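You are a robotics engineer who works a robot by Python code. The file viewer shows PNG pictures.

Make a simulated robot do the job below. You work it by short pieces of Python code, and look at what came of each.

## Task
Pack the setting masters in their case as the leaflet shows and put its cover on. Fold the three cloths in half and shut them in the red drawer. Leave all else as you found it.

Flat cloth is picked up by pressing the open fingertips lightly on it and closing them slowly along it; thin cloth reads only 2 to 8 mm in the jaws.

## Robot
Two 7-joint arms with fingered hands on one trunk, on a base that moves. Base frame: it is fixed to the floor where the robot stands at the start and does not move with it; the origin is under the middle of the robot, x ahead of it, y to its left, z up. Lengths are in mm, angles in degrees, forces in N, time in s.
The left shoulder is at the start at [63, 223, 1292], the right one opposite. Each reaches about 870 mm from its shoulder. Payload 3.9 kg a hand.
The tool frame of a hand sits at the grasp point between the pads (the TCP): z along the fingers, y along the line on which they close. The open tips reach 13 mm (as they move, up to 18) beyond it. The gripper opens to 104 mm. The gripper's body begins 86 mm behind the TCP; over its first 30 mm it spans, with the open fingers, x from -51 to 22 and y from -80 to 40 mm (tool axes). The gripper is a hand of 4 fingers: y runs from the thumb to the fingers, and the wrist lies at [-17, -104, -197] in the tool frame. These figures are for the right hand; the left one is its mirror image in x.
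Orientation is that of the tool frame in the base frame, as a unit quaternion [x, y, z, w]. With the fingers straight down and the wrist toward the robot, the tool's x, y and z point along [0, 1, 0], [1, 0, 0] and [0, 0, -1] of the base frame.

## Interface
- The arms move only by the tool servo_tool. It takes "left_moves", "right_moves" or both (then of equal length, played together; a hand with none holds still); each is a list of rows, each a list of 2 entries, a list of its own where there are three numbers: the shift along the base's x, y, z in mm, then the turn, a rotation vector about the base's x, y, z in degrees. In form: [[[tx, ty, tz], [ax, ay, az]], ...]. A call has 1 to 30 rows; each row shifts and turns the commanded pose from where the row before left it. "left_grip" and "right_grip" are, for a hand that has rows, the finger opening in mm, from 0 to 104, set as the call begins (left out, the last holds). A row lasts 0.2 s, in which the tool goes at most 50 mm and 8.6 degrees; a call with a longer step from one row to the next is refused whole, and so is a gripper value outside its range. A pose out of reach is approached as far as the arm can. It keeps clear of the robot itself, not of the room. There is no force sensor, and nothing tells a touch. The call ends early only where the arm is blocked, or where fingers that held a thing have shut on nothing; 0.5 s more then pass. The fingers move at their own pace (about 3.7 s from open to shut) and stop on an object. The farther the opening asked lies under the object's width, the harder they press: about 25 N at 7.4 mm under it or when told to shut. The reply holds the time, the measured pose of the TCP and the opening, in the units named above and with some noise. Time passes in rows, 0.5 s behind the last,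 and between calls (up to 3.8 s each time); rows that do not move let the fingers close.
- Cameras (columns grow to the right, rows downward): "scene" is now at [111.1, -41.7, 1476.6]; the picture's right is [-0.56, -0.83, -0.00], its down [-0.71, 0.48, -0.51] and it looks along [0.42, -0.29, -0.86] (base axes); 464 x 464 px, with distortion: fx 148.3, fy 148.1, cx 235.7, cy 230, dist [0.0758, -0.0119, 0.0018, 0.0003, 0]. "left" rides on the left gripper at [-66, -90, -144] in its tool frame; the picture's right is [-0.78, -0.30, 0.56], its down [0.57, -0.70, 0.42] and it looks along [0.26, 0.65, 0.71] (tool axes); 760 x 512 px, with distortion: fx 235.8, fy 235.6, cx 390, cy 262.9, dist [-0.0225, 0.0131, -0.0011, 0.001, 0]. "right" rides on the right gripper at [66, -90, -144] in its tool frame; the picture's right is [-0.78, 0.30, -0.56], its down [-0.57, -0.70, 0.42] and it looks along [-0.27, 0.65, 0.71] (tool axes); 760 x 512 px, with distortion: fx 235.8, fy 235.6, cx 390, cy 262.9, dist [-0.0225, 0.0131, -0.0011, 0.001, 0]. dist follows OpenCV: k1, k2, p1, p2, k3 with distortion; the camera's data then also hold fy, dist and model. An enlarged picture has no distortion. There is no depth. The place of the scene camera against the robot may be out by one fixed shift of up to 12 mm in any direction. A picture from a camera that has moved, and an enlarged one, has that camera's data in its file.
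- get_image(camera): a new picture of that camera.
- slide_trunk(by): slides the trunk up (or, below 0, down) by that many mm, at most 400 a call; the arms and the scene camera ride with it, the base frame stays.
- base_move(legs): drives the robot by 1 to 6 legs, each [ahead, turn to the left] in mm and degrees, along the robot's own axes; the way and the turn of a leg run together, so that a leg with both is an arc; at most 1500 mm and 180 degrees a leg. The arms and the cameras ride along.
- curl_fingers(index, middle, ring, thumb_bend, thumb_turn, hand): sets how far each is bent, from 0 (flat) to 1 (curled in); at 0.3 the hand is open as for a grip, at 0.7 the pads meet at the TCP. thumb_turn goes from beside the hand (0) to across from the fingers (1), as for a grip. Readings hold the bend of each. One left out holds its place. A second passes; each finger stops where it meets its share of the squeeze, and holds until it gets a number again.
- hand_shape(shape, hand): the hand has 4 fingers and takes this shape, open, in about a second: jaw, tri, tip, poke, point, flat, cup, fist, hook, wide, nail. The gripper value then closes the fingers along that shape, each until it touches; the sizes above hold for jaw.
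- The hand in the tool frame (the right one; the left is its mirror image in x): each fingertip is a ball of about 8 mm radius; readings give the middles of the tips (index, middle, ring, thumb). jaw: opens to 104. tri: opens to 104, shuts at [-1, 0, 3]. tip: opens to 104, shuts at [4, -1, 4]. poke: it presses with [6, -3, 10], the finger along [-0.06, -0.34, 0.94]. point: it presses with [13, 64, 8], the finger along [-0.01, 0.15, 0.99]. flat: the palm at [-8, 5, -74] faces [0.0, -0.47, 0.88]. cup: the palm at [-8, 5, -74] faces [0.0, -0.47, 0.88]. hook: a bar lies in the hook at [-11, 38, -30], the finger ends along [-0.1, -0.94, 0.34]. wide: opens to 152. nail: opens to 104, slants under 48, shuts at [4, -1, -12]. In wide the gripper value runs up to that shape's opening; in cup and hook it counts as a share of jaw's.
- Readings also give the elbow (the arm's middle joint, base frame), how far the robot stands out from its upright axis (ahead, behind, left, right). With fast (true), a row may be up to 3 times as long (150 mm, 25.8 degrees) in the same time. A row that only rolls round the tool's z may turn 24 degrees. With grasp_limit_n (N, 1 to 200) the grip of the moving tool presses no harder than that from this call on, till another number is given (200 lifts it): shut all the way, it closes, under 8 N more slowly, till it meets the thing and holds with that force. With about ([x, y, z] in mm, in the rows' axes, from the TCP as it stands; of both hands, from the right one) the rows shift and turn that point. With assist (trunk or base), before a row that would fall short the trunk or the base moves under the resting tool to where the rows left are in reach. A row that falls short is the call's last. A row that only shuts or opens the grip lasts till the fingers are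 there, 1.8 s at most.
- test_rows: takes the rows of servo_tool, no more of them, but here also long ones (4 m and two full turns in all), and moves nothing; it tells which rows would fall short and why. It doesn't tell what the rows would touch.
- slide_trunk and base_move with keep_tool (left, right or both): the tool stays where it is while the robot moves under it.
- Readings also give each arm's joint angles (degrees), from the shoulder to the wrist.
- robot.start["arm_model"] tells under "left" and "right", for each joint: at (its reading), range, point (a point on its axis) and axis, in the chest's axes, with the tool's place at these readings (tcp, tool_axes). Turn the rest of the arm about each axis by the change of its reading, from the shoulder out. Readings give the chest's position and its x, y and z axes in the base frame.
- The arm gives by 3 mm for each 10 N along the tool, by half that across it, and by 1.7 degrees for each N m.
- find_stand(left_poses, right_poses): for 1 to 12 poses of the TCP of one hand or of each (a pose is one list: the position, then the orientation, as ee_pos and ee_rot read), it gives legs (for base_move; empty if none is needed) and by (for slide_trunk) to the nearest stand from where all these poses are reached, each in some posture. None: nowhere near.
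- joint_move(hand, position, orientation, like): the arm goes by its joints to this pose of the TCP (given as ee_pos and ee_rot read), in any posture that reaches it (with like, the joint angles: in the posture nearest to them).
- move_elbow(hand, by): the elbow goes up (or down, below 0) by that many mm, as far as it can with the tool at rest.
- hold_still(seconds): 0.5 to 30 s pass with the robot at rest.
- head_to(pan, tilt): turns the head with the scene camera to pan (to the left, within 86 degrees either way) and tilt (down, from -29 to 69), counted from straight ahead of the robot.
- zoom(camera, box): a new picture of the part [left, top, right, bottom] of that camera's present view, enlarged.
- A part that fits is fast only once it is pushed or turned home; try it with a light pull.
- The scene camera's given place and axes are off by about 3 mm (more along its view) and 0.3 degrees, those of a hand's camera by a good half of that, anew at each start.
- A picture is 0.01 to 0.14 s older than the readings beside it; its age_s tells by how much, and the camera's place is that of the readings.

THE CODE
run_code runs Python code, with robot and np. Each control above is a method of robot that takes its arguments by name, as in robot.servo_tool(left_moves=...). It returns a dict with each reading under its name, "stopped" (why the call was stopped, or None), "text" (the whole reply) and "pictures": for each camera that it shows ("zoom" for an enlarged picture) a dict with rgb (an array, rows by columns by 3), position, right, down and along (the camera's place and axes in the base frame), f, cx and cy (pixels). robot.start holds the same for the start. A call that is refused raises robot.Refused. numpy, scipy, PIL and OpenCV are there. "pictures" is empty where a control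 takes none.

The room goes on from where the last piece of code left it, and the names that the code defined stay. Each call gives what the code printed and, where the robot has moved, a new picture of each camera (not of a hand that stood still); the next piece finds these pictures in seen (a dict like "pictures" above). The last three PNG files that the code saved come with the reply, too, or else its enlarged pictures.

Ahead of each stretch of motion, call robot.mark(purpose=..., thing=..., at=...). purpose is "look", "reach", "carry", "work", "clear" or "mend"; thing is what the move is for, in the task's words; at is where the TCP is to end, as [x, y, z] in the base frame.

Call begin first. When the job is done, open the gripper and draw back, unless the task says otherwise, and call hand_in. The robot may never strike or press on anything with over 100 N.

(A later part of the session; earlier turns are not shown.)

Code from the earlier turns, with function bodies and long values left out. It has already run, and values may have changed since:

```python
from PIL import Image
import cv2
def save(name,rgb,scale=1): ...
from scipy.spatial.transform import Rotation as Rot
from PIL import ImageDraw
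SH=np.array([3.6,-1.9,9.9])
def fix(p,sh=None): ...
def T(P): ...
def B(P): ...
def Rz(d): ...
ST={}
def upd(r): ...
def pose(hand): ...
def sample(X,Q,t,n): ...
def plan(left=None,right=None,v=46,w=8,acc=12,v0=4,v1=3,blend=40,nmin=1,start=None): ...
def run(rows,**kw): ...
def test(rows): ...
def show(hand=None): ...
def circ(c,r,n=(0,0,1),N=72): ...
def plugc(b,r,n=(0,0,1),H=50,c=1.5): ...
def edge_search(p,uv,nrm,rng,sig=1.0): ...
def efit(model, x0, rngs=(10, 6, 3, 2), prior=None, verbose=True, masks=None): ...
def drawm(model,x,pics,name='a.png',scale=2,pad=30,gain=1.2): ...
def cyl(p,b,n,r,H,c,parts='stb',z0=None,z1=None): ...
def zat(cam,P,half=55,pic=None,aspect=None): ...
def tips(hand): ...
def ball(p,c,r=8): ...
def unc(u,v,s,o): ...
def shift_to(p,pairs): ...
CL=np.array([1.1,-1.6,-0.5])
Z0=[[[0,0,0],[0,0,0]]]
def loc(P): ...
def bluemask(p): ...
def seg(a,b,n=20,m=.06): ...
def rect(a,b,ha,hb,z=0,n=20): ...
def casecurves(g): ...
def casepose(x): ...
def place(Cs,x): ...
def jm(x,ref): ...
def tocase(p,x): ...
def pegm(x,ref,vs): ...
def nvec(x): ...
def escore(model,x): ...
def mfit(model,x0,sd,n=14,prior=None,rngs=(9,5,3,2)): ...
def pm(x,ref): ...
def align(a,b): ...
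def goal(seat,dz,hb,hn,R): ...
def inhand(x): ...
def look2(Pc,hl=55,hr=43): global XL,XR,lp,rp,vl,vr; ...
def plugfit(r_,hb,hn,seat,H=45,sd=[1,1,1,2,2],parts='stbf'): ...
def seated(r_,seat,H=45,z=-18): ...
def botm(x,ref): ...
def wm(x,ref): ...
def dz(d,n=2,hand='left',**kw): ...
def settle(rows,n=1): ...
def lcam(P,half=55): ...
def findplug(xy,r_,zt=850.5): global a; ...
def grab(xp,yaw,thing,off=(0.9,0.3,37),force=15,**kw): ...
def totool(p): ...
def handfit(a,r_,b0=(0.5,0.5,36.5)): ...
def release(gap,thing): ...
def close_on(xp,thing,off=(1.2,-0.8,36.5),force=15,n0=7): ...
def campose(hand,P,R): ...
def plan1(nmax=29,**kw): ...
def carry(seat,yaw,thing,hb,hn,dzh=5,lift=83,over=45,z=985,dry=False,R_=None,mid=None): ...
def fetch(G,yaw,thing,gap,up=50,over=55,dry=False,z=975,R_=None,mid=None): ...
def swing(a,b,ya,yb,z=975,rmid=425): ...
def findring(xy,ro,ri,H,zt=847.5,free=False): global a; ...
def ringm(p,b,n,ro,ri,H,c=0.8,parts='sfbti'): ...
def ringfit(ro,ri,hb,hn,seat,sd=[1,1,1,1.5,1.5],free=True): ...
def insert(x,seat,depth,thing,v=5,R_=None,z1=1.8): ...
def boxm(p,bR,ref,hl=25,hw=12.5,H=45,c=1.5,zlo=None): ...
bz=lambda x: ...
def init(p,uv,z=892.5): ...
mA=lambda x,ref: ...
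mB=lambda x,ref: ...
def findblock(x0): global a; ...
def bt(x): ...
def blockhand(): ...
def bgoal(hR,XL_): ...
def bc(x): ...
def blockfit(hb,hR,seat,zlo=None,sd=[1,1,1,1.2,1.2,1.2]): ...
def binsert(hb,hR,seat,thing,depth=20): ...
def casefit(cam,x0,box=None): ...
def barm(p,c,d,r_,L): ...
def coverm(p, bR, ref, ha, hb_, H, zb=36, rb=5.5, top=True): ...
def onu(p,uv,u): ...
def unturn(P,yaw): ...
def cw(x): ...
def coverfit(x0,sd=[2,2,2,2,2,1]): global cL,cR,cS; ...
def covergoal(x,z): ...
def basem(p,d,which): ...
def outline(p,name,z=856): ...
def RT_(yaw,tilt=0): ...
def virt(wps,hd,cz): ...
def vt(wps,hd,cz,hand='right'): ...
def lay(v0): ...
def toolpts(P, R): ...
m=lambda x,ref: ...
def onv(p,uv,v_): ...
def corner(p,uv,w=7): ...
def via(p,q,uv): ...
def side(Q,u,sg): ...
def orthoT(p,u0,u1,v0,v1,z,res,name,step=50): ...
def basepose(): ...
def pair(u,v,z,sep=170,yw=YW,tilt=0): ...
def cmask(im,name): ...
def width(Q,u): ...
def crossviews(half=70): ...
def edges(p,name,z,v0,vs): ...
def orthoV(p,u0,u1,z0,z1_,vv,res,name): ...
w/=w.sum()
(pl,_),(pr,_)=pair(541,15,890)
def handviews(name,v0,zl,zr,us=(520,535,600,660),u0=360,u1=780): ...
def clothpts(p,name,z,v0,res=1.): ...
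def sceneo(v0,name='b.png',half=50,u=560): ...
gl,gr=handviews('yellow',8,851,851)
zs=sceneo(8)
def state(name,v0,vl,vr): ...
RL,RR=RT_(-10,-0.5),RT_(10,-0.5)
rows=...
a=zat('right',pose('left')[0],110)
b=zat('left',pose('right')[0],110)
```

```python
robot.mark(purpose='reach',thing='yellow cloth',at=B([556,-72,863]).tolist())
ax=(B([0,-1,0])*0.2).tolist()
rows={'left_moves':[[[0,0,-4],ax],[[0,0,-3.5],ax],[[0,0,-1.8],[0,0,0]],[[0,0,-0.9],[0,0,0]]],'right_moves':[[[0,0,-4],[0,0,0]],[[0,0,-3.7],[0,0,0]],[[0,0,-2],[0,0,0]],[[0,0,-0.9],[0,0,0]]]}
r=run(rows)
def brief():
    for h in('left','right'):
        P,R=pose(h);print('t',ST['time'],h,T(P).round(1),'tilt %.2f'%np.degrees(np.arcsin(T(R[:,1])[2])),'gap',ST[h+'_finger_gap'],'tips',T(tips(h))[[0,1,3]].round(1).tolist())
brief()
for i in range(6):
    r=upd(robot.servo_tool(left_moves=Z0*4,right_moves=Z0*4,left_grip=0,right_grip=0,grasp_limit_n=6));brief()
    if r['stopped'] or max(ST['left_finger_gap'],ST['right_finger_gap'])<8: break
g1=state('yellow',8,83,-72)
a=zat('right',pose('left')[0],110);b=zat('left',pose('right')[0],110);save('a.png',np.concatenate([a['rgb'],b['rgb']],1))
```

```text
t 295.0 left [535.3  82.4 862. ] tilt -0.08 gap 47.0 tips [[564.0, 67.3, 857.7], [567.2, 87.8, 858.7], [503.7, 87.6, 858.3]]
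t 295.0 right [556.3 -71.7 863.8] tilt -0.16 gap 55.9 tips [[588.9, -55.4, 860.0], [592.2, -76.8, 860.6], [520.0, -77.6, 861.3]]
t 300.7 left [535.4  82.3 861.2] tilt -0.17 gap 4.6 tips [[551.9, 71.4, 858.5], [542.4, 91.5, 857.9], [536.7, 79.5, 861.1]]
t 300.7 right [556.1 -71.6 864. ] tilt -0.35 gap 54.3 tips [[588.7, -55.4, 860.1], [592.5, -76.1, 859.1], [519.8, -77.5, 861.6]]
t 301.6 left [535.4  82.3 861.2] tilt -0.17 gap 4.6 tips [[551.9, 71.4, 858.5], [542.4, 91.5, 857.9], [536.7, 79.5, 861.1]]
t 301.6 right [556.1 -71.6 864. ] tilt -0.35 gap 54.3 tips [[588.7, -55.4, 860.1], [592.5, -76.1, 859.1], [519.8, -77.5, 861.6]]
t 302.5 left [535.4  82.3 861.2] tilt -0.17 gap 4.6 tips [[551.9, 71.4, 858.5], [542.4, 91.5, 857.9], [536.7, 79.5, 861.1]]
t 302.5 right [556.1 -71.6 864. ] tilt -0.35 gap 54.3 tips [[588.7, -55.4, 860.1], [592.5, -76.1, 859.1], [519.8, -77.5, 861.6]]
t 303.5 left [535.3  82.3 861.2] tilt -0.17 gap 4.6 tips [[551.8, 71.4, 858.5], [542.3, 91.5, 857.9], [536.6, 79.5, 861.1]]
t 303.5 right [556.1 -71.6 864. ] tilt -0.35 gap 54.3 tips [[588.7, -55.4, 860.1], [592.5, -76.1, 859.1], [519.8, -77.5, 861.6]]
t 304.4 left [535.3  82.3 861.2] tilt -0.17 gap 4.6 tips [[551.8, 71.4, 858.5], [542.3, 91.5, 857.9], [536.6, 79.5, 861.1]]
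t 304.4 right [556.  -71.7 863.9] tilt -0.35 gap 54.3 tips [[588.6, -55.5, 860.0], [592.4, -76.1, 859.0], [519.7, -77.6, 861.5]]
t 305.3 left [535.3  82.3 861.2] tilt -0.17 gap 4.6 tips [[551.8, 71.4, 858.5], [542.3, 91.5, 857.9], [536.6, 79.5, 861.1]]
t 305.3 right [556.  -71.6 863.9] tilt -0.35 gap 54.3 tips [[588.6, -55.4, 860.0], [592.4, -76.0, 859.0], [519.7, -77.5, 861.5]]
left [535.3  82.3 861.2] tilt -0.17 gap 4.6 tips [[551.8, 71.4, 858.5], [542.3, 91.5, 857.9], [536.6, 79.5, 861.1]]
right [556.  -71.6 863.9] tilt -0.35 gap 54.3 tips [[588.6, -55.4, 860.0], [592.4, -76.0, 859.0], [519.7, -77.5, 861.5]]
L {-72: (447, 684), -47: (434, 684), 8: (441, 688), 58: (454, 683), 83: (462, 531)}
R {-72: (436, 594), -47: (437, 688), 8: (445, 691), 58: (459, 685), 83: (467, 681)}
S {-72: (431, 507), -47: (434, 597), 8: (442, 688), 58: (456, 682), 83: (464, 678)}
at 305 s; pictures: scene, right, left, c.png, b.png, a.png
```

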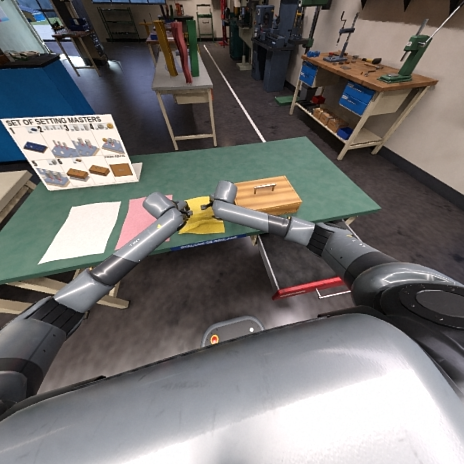

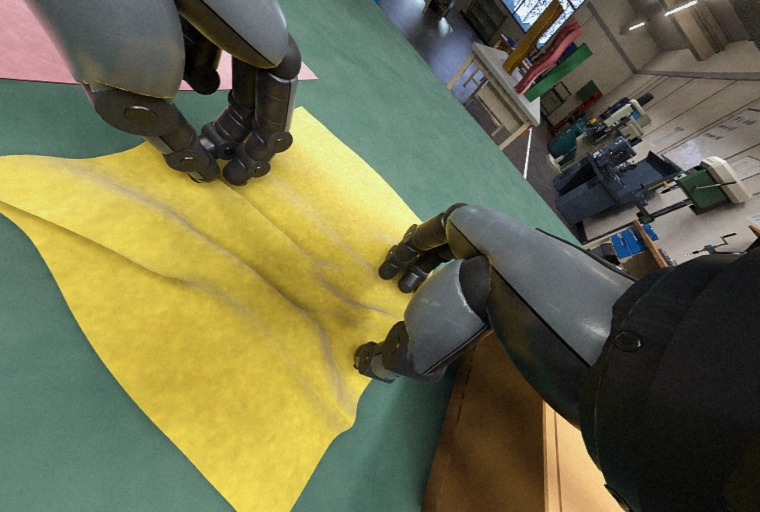

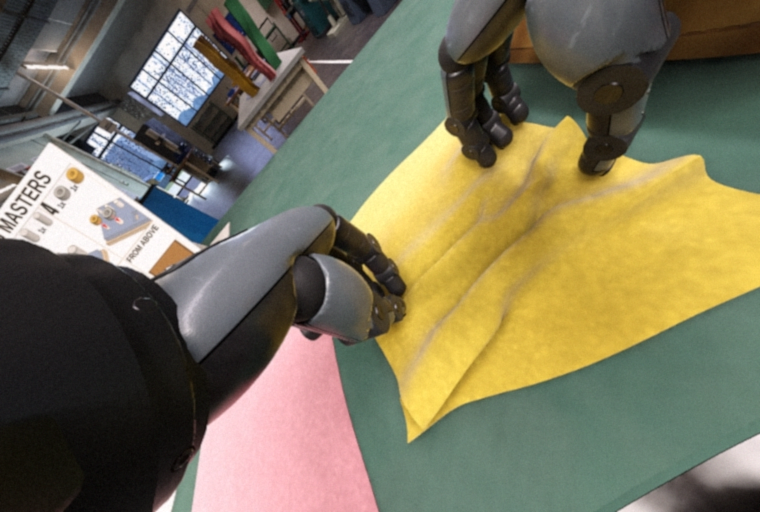

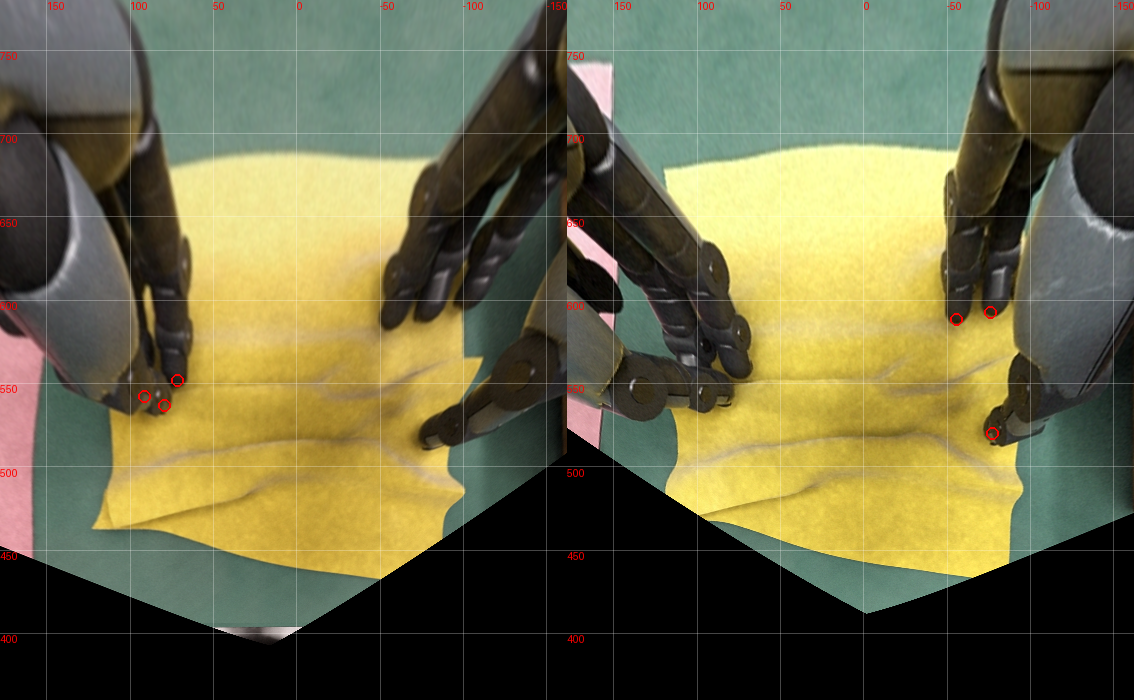

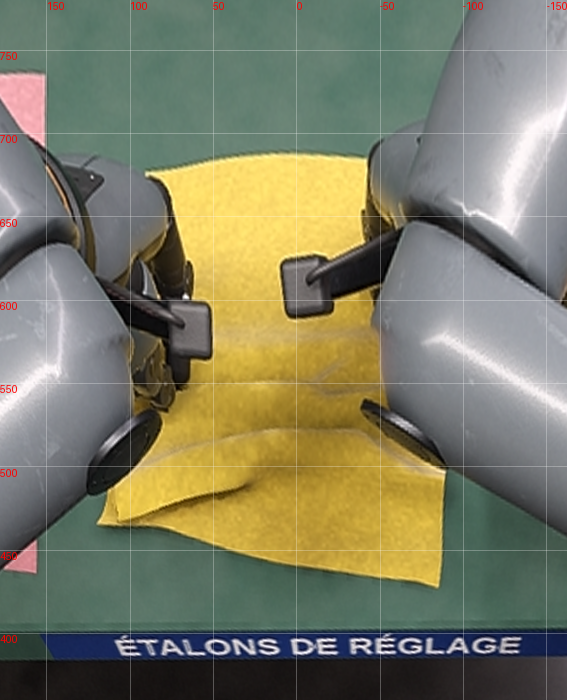

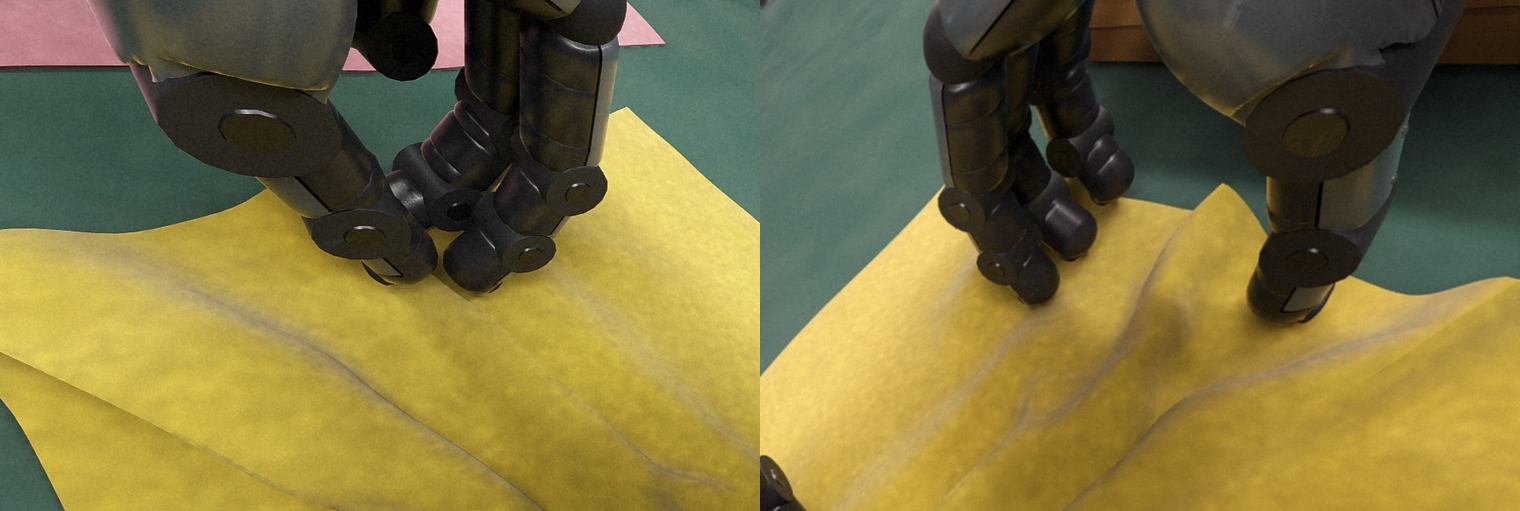

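```python
a=zat('right',B([543,80,857]),45);save('a.png',np.clip(255*(a['rgb']/255.)**.6,0,255).astype('uint8'),1.3)
b=zat('left',B([590,-62,857]),35);save('b.png',np.clip(255*(b['rgb']/255.)**.6,0,255).astype('uint8'),1.3)
c=zat('left',B([520,-77,857]),35);save('c.png',np.clip(255*(c['rgb']/255.)**.6,0,255).astype('uint8'),1.3)
print(ST['left_bend'],ST['right_bend'],ST['left_fingertips'],ST['right_fingertips'])
```

```text
[0.63, 0.71, 1.0, 0.71, 1.0] [0.49, 0.49, 0.49, 0.49, 1.0] [[-7.9, 18.2, 2.6], [10.3, 5.3, 3.3], [30.5, -4.7, -66.1], [-2.5, 1.8, 0.1]] [[10.1, 35.0, 3.7], [-10.9, 35.1, 4.7], [-33.1, 35.2, 0.6], [0.7, -36.7, 2.6]]
at 305 s; pictures: a.png, b.png, c.png
```

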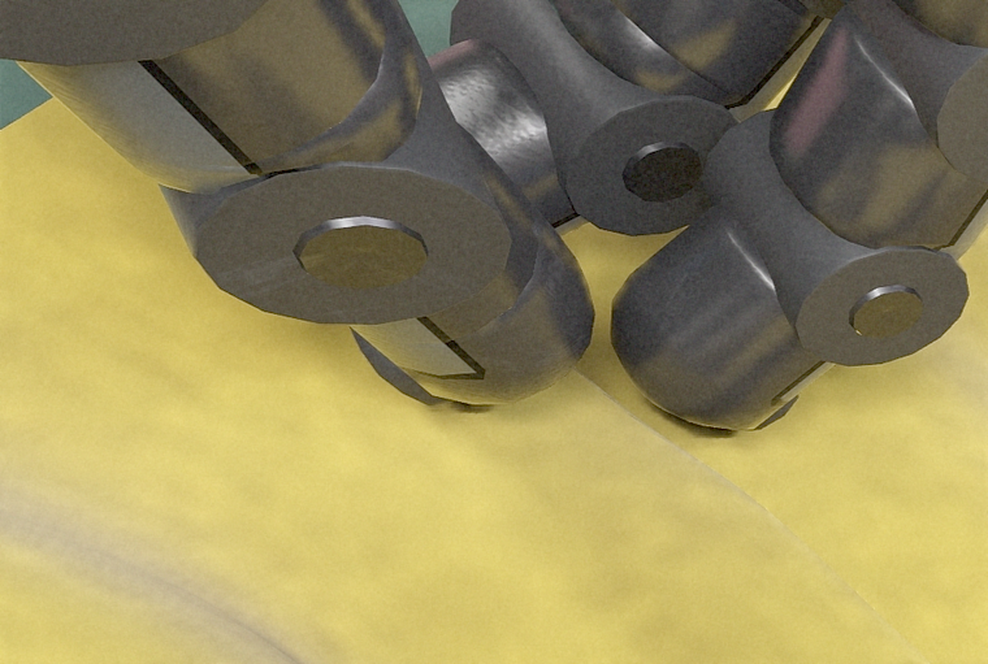

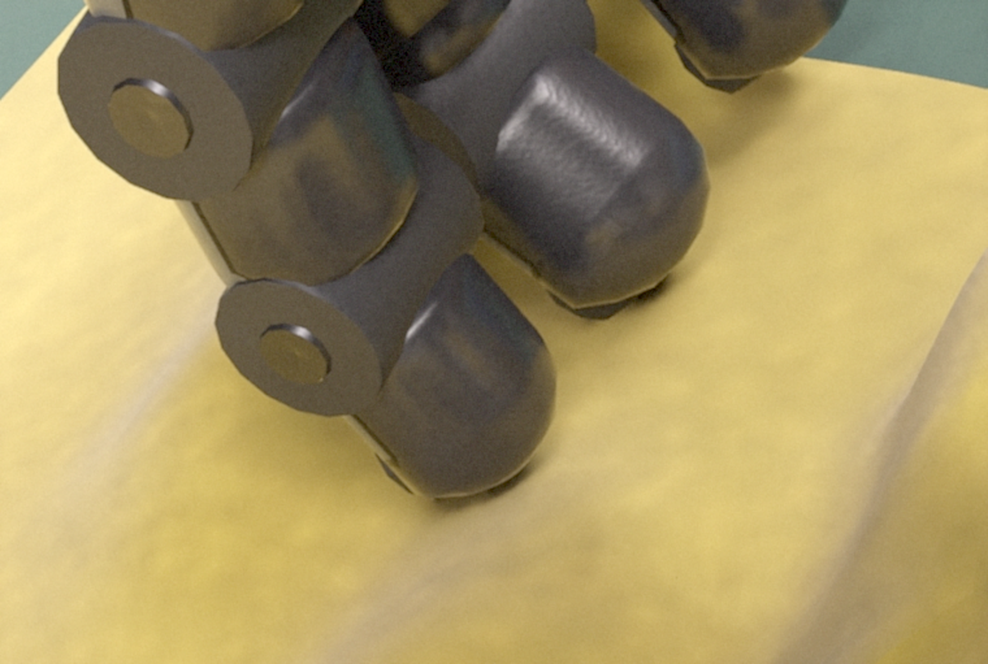

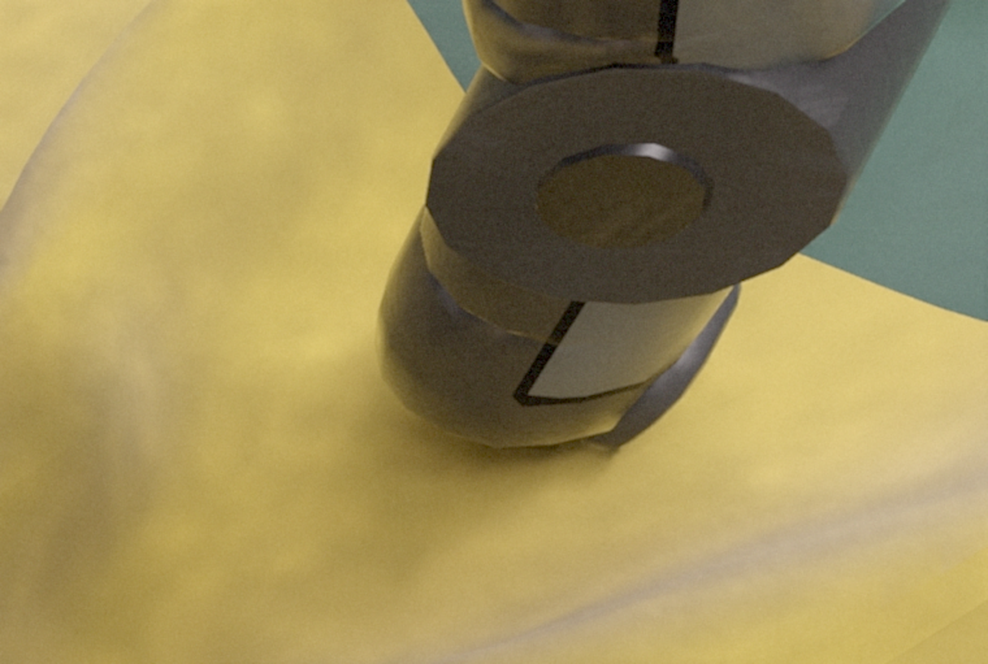

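```python
robot.mark(purpose='mend',thing='yellow cloth',at=B([537,82,862]).tolist())
rows={'left_moves':[[[0,0,5],[0,0,0]],[[0,0,9],[0,0,0]],[[0,0,7],[0,0,0]],[[0,0,2],[0,0,0]]],'right_moves':Z0*2+[[[0,0,-1.5],[0,0,0]],[[0,0,-1.4],[0,0,0]]]}
r=run(rows,left_grip=50,right_grip=55,grasp_limit_n=200);brief()
r=upd(robot.hand_shape(shape='jaw',hand='left'));brief()
RL=RT_(-10,0)
rows=plan(left=[(B([537.5,82,876]),RL)],v=5,acc=3,nmin=8)
r=run(rows,left_grip=52);brief()
g1=state('yellow',8,83,-72)
a=zat('right',pose('left')[0],110);b=zat('left',pose('right')[0],110);save('a.png',np.concatenate([a['rgb'],b['rgb']],1))
print(ST['left_bend'],ST['right_bend'],ST['left_fingertips'],ST['right_fingertips'])
```

```text
t 307.2 left [535.   82.8 883.2] tilt -0.33 gap 48.1 tips [[566.0, 67.3, 879.0], [568.9, 87.3, 879.0], [501.3, 88.6, 880.7]]
t 307.2 right [556.1 -71.5 863.8] tilt -0.03 gap 54.3 tips [[588.8, -55.4, 860.1], [592.6, -76.1, 859.1], [519.9, -77.3, 861.2]]
t 308.1 left [535.   82.6 883.1] tilt -0.33 gap 97.2 tips [[590.3, 60.7, 879.9], [596.0, 83.4, 879.0], [476.9, 92.2, 882.1]]
t 308.1 right [555.8 -71.6 863.7] tilt -0.16 gap 54.8 tips [[588.4, -55.4, 859.9], [592.3, -76.1, 858.9], [519.5, -77.4, 861.2]]
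t 310.6 left [537.5  81.8 876. ] tilt -0.32 gap 51.6 tips [[568.0, 66.4, 871.7], [572.8, 86.6, 872.2], [504.0, 87.7, 873.0]]
t 310.6 right [555.7 -71.8 863.7] tilt -0.16 gap 55.1 tips [[588.3, -55.7, 859.9], [593.2, -76.3, 860.6], [519.4, -77.5, 861.2]]
left [537.5  81.8 876. ] tilt -0.32 gap 51.6 tips [[568.0, 66.4, 871.7], [572.8, 86.6, 872.2], [504.0, 87.7, 873.0]]
right [555.7 -71.8 863.7] tilt -0.16 gap 55.1 tips [[588.3, -55.7, 859.9], [593.2, -76.3, 860.6], [519.4, -77.5, 861.2]]
L {-72: (442, 684), -47: (433, 683), 8: (441, 687), 58: (455, 683), 83: (462, 602)}
R {-72: (436, 593), -47: (437, 687), 8: (445, 691), 58: (459, 686), 83: (467, 682)}
S {-72: (431, 506), -47: (434, 667), 8: (442, 688), 58: (456, 683), 83: (464, 591)}
[0.5, 0.5, 0.49, 0.5, 1.0] [0.49, 0.49, 0.49, 0.49, 1.0] [[-9.9, 32.7, 4.1], [10.9, 33.9, 3.6], [33.2, 35.7, 1.5], [0.1, -34.0, 3.2]] [[10.1, 35.0, 3.7], [-11.1, 36.2, 3.0], [-33.3, 36.0, 1.3], [0.7, -36.7, 2.6]]
at 311 s; pictures: scene, left, c.png, b.png, a.png
```

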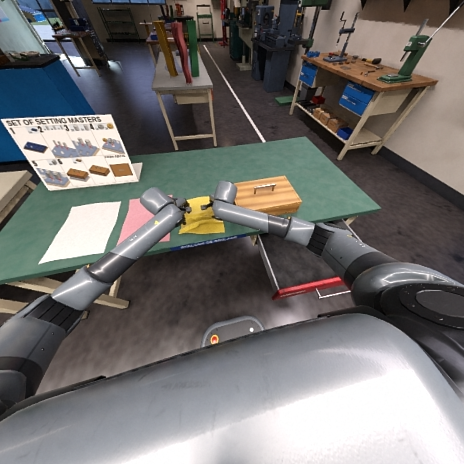

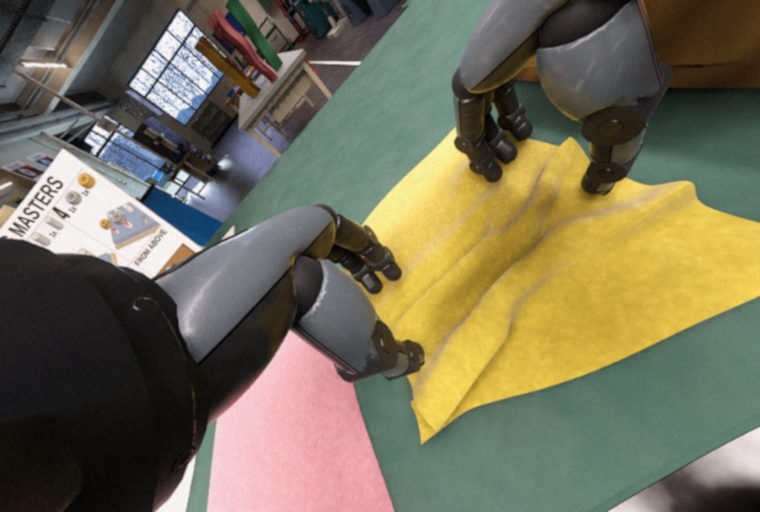

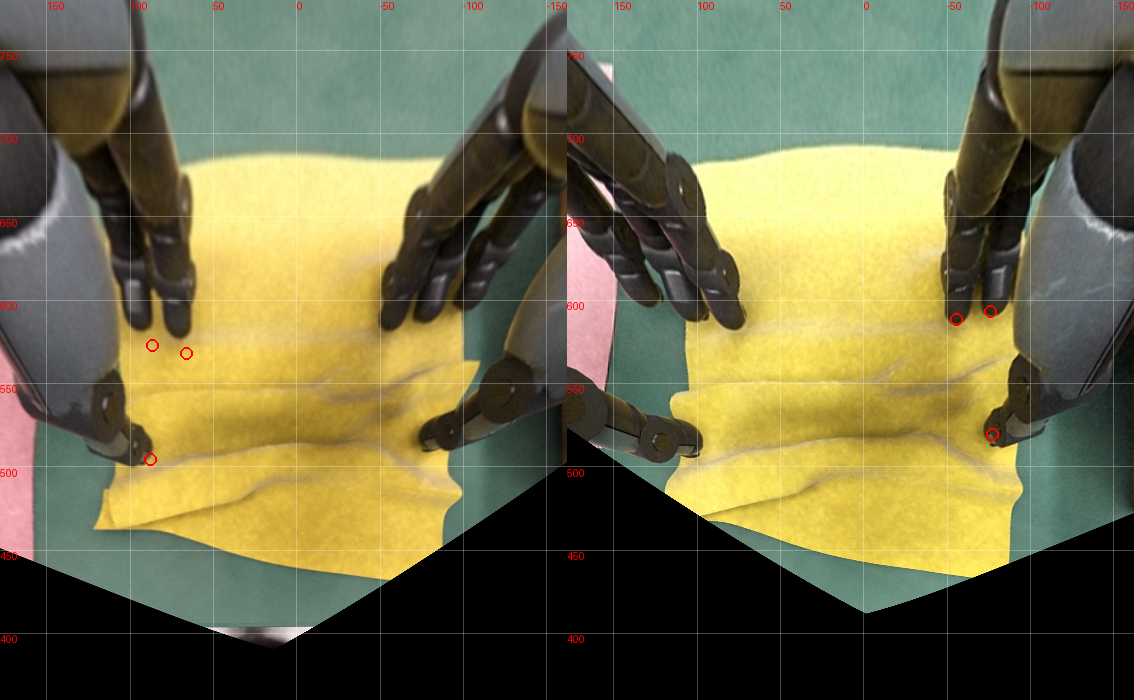

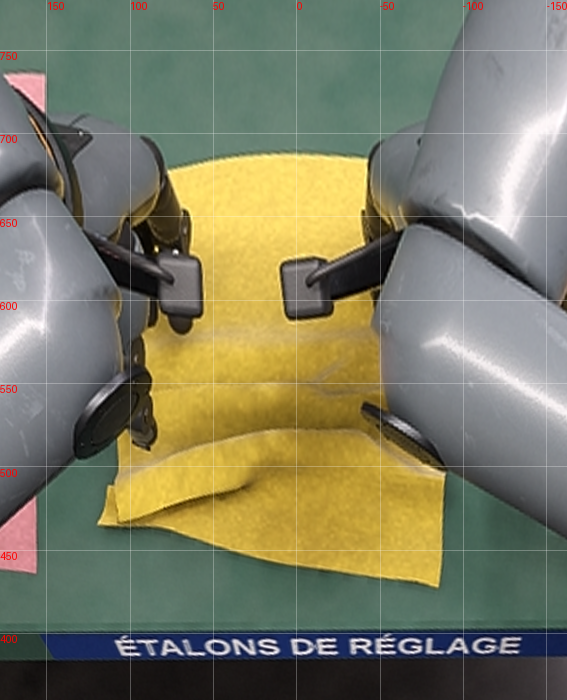

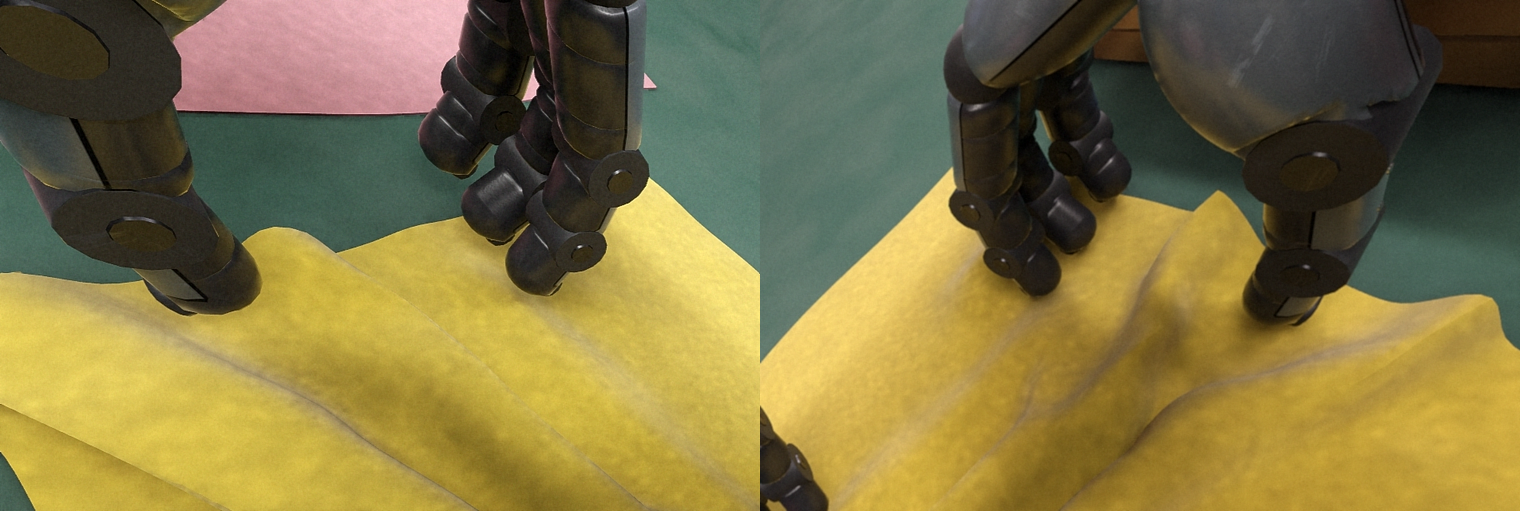

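```python
ax=(B([0,-1,0])*0.15).tolist()
r=run({'left_moves':[[[0,0,-5],ax],[[0,0,-6],ax],[[0,0,-4],[0,0,0]],[[0,0,-2.5],[0,0,0]],[[0,0,-1.2],[0,0,0]]]});brief()
def curl(h,f,t): 
    kw={}
    if f is not None: kw.update(index=f,middle=f,ring=f)
    if t is not None: kw.update(thumb_bend=t)
    return upd(robot.curl_fingers(hand=h,**kw))
r=curl('right',.56,.56);r=curl('left',.57,.57)
def both(name,v0,vl,vr):
    g=state(name,v0,vl,vr);print(ST['left_bend'],ST['right_bend'])
    a=zat('right',pose('left')[0],100);b=zat('left',pose('right')[0],100);save('a.png',np.concatenate([a['rgb'],b['rgb']],1));return g
g1=both('yellow',8,83,-72)
```

```text
t 311.8 left [538.6  81.6 861.7] tilt 0.49 gap 51.6 tips [[569.2, 66.2, 857.9], [573.9, 86.5, 858.4], [504.5, 87.9, 858.7]]
t 311.8 right [555.5 -71.7 864.4] tilt -0.09 gap 54.3 tips [[588.1, -55.6, 860.6], [591.9, -76.1, 860.5], [519.2, -77.6, 861.9]]
left [540.   81.2 861.7] tilt 0.81 gap 30.8 tips [[563.7, 67.4, 857.4], [570.4, 87.3, 858.4], [520.2, 81.3, 859.3]]
right [557.7 -71.7 864.5] tilt 0.16 gap 38.9 tips [[581.6, -58.1, 861.1], [590.3, -77.0, 859.7], [531.0, -75.1, 861.4]]
L {-72: (450, 685), -47: (434, 684), 8: (441, 686), 58: (455, 681), 83: (462, 571)}
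R {-72: (438, 590), -47: (437, 687), 8: (445, 690), 58: (459, 684), 83: (467, 680)}
S {-72: (431, 508), -47: (434, 599), 8: (442, 687), 58: (456, 681), 83: (465, 568)}
[0.56, 0.54, 0.55, 0.59, 1.0] [0.56, 0.52, 0.55, 0.55, 1.0]
at 314 s; pictures: scene, right, left, c.png, b.png, a.png
```

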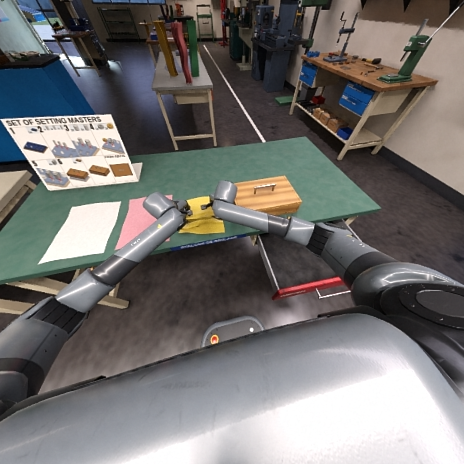

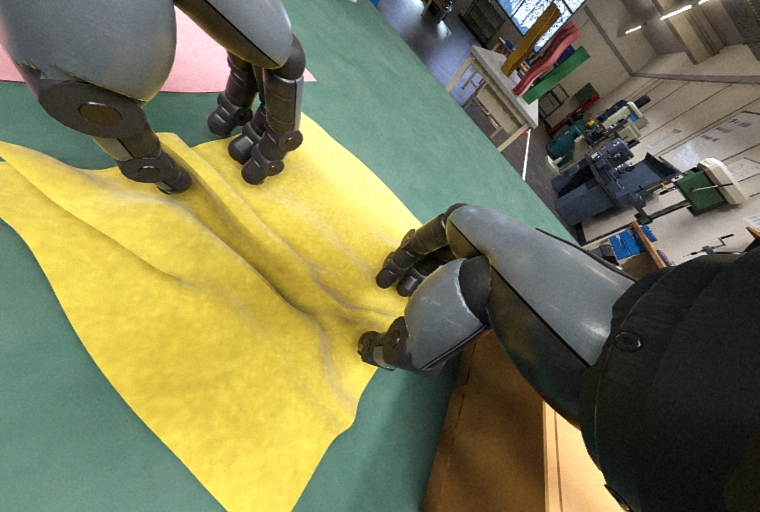

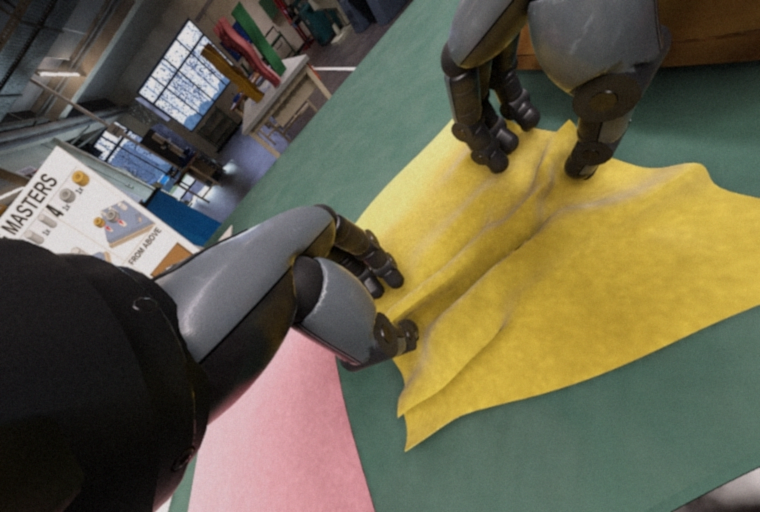

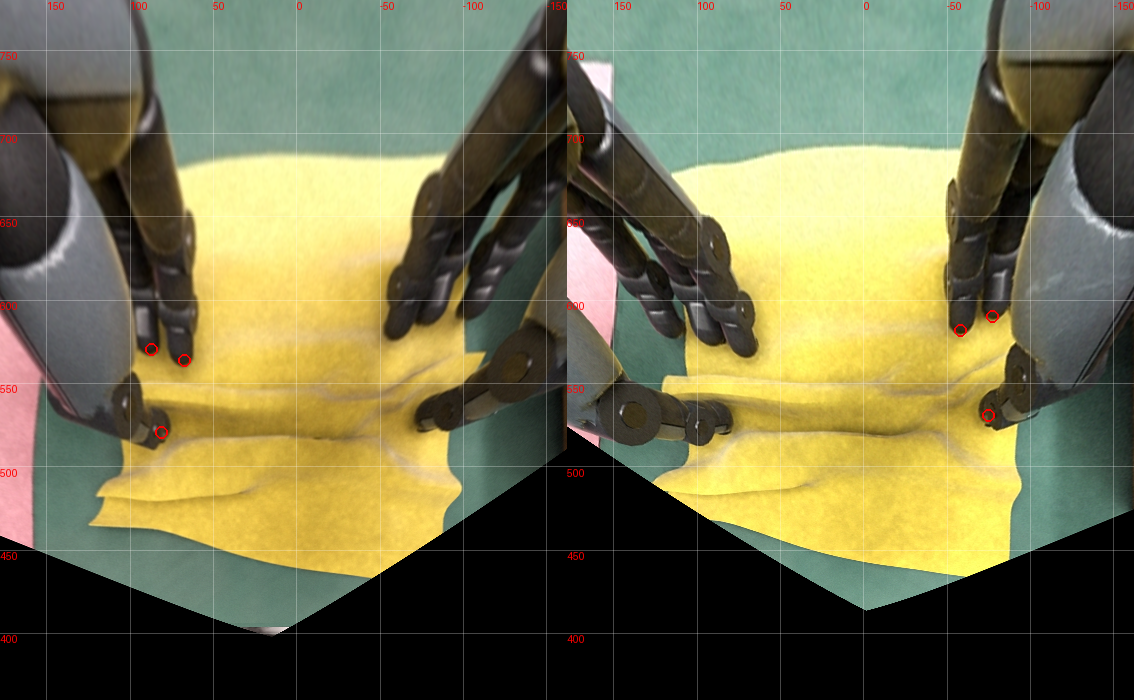

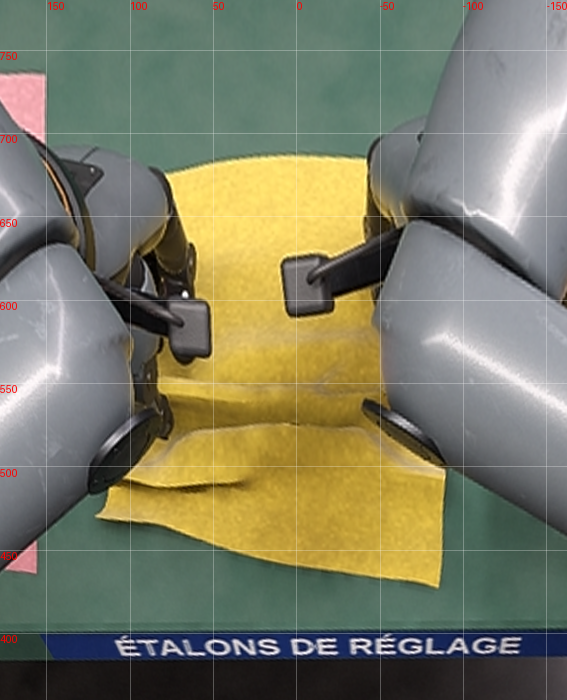

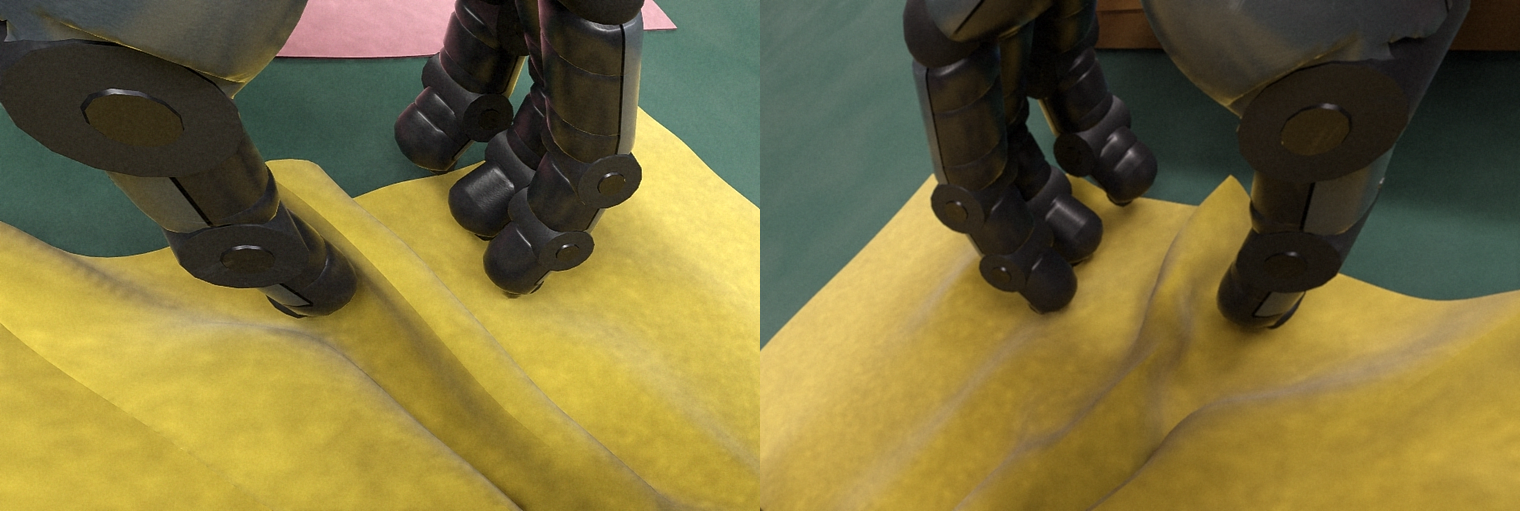

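```python
yl=pose('left')[1][:,1];yr=pose('right')[1][:,1]
rows={'left_moves':[[[0,0,0],(yl*1.5).tolist()]]*2,'right_moves':[[[0,0,0],(yr*-1.5+B([0,-1,0])*0.4).tolist()]]*2}
r=run(rows);brief()
r=curl('right',.62,.61);r=curl('left',.63,.62)
g1=both('yellow',8,83,-72)
```

```text
t 315.2 left [539.2  80.6 861.7] tilt 0.77 gap 30.0 tips [[563.0, 67.1, 856.9], [567.0, 87.2, 858.8], [520.9, 80.8, 859.2]]
t 315.2 right [555.9 -71.3 864.3] tilt 0.17 gap 37.8 tips [[579.9, -58.0, 860.4], [584.4, -77.0, 860.7], [530.5, -75.0, 861.5]]
left [539.1  80.3 863.6] tilt 0.93 gap 28.9 tips [[560.9, 67.8, 857.7], [558.5, 88.4, 860.7], [520.1, 81.0, 859.8]]
right [553.9 -71.9 864.7] tilt -0.24 gap 27.8 tips [[571.2, -59.9, 860.8], [574.4, -79.3, 861.5], [531.0, -74.0, 861.6]]
L {-72: (452, 683), -47: (435, 683), 8: (441, 686), 58: (454, 681), 83: (462, 577)}
R {-72: (435, 576), -47: (437, 687), 8: (445, 690), 58: (459, 684), 83: (467, 680)}
S {-72: (431, 499), -47: (434, 661), 8: (442, 686), 58: (456, 680), 83: (465, 503)}
[0.56, 0.63, 0.62, 0.62, 1.0] [0.61, 0.61, 0.62, 0.61, 1.0]
at 317 s; pictures: scene, right, c.png, b.png, a.png
```

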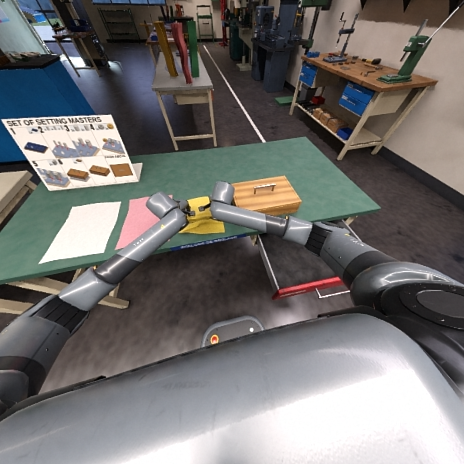

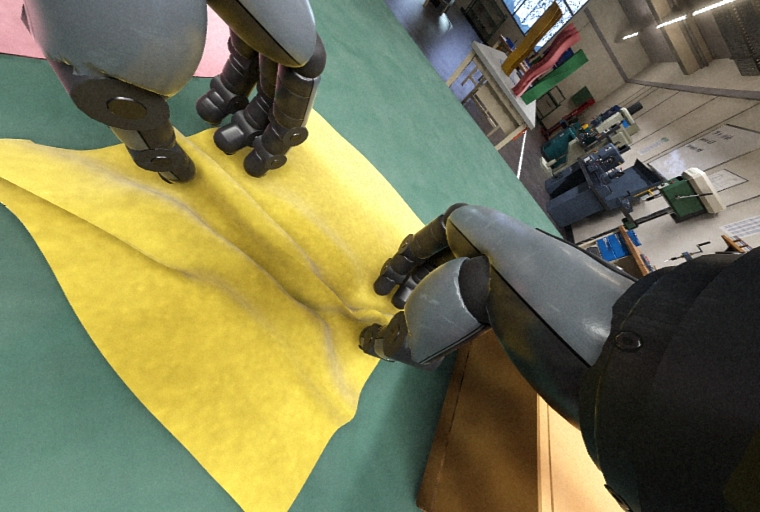

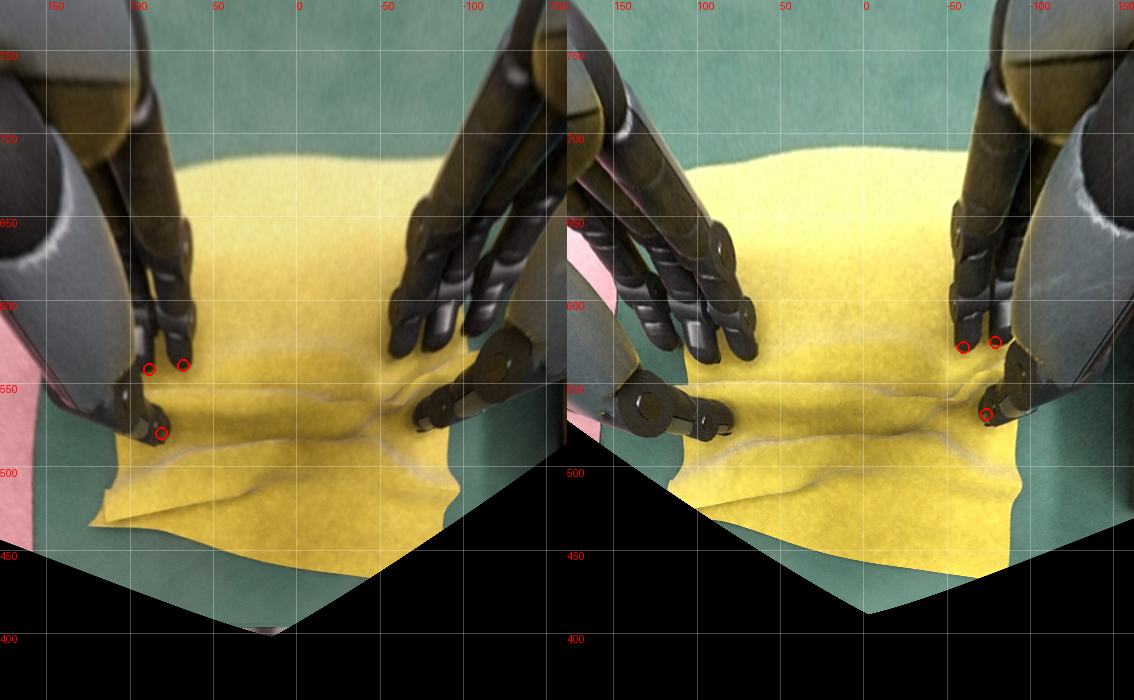

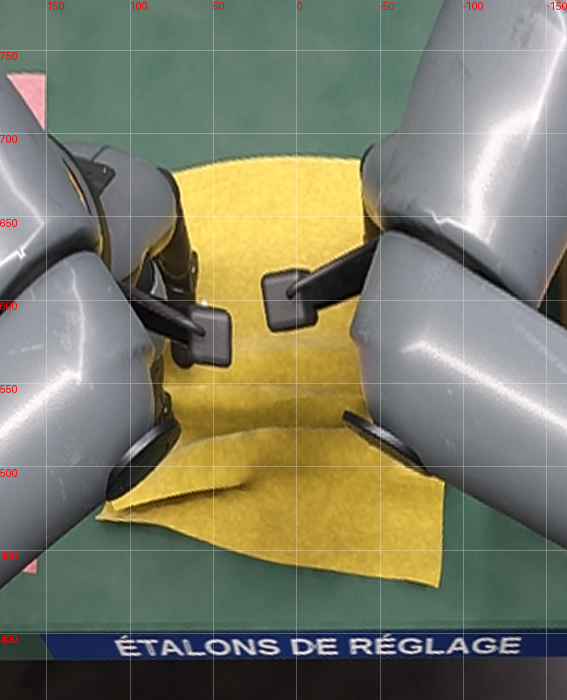

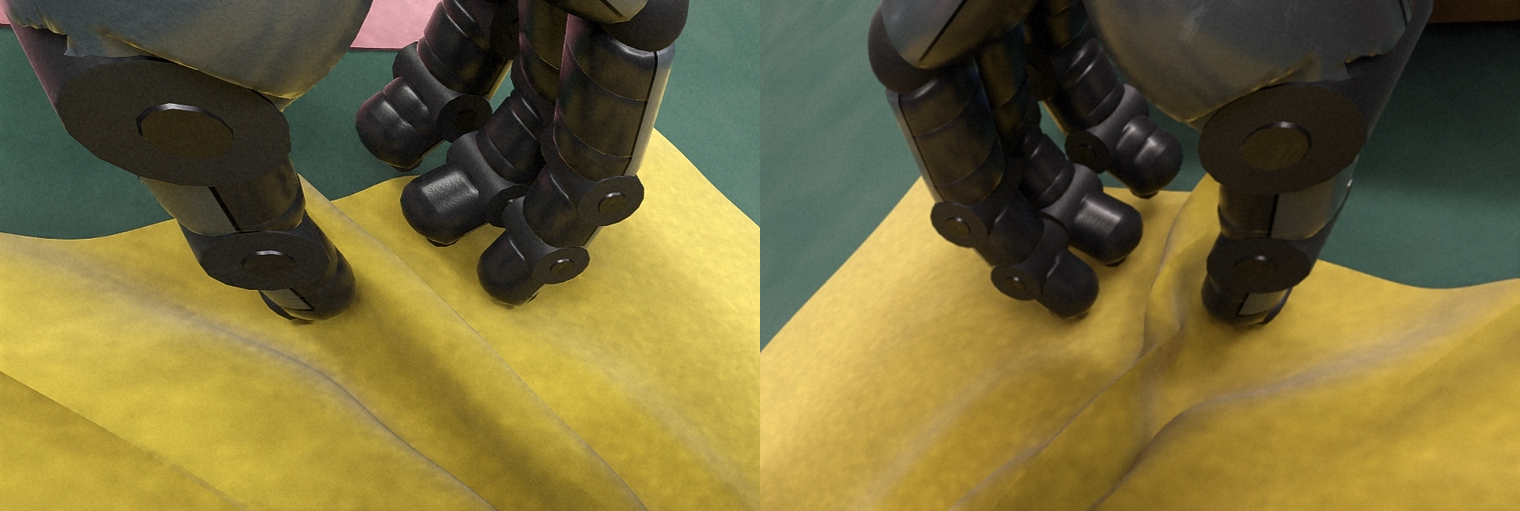

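```python
def RTr(hand,yaw,tilt,roll):
    R=RT_(yaw,tilt);return Rot.from_rotvec(np.radians(roll)*(1 if hand=='left' else -1)*R[:,1]).as_matrix()@R
RL,RR=RTr('left',-10,1.5,1.5),RTr('right',10,1.5,1.5)
robot.mark(purpose='mend',thing='yellow cloth',at=B([568,-70,864]).tolist())
up=[[[0,0,6],[0,0,0]],[[0,0,9],[0,0,0]],[[0,0,5],[0,0,0]]]
r=run({'left_moves':up,'right_moves':up});brief()
rows=plan(left=[(B([553,80,877]),RL)],right=[(B([568,-69,878]),RR)],v=8,acc=3,nmin=10)
r=run(settle(rows),left_grip=84,right_grip=84)
g1=both('yellow',8,83,-72)
```

```text
t 319.1 left [537.4  82.1 877.1] tilt -0.04 gap 24.3 tips [[556.6, 70.8, 871.4], [556.7, 90.3, 874.0], [518.3, 82.8, 873.6]]
t 319.1 right [556.1 -71.6 879.8] tilt -0.08 gap 21.9 tips [[572.6, -60.4, 875.4], [576.6, -79.0, 876.6], [537.9, -72.2, 876.8]]
left [553.   79.9 876.9] tilt 1.77 gap 87.2 tips [[600.4, 60.5, 873.7], [604.6, 82.6, 874.6], [503.4, 89.0, 872.3]]
right [567.9 -69.4 878.2] tilt 1.53 gap 82.6 tips [[615.2, -50.4, 875.1], [619.3, -71.2, 876.5], [517.4, -78.7, 873.7]]
L {-72: (460, 643), -47: (444, 684), 8: (441, 686), 58: (455, 681), 83: (462, 636)}
R {-72: (448, 651), -47: (438, 689), 8: (445, 689), 58: (459, 683), 83: (470, 679)}
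S {-72: (431, 522), -47: (434, 537), 8: (442, 686), 58: (456, 680), 83: (465, 609)}
[0.37, 0.37, 0.38, 0.37, 0.98] [0.37, 0.38, 0.38, 0.39, 0.99]
at 321 s; pictures: scene, right, left, c.png, b.png, a.png
```

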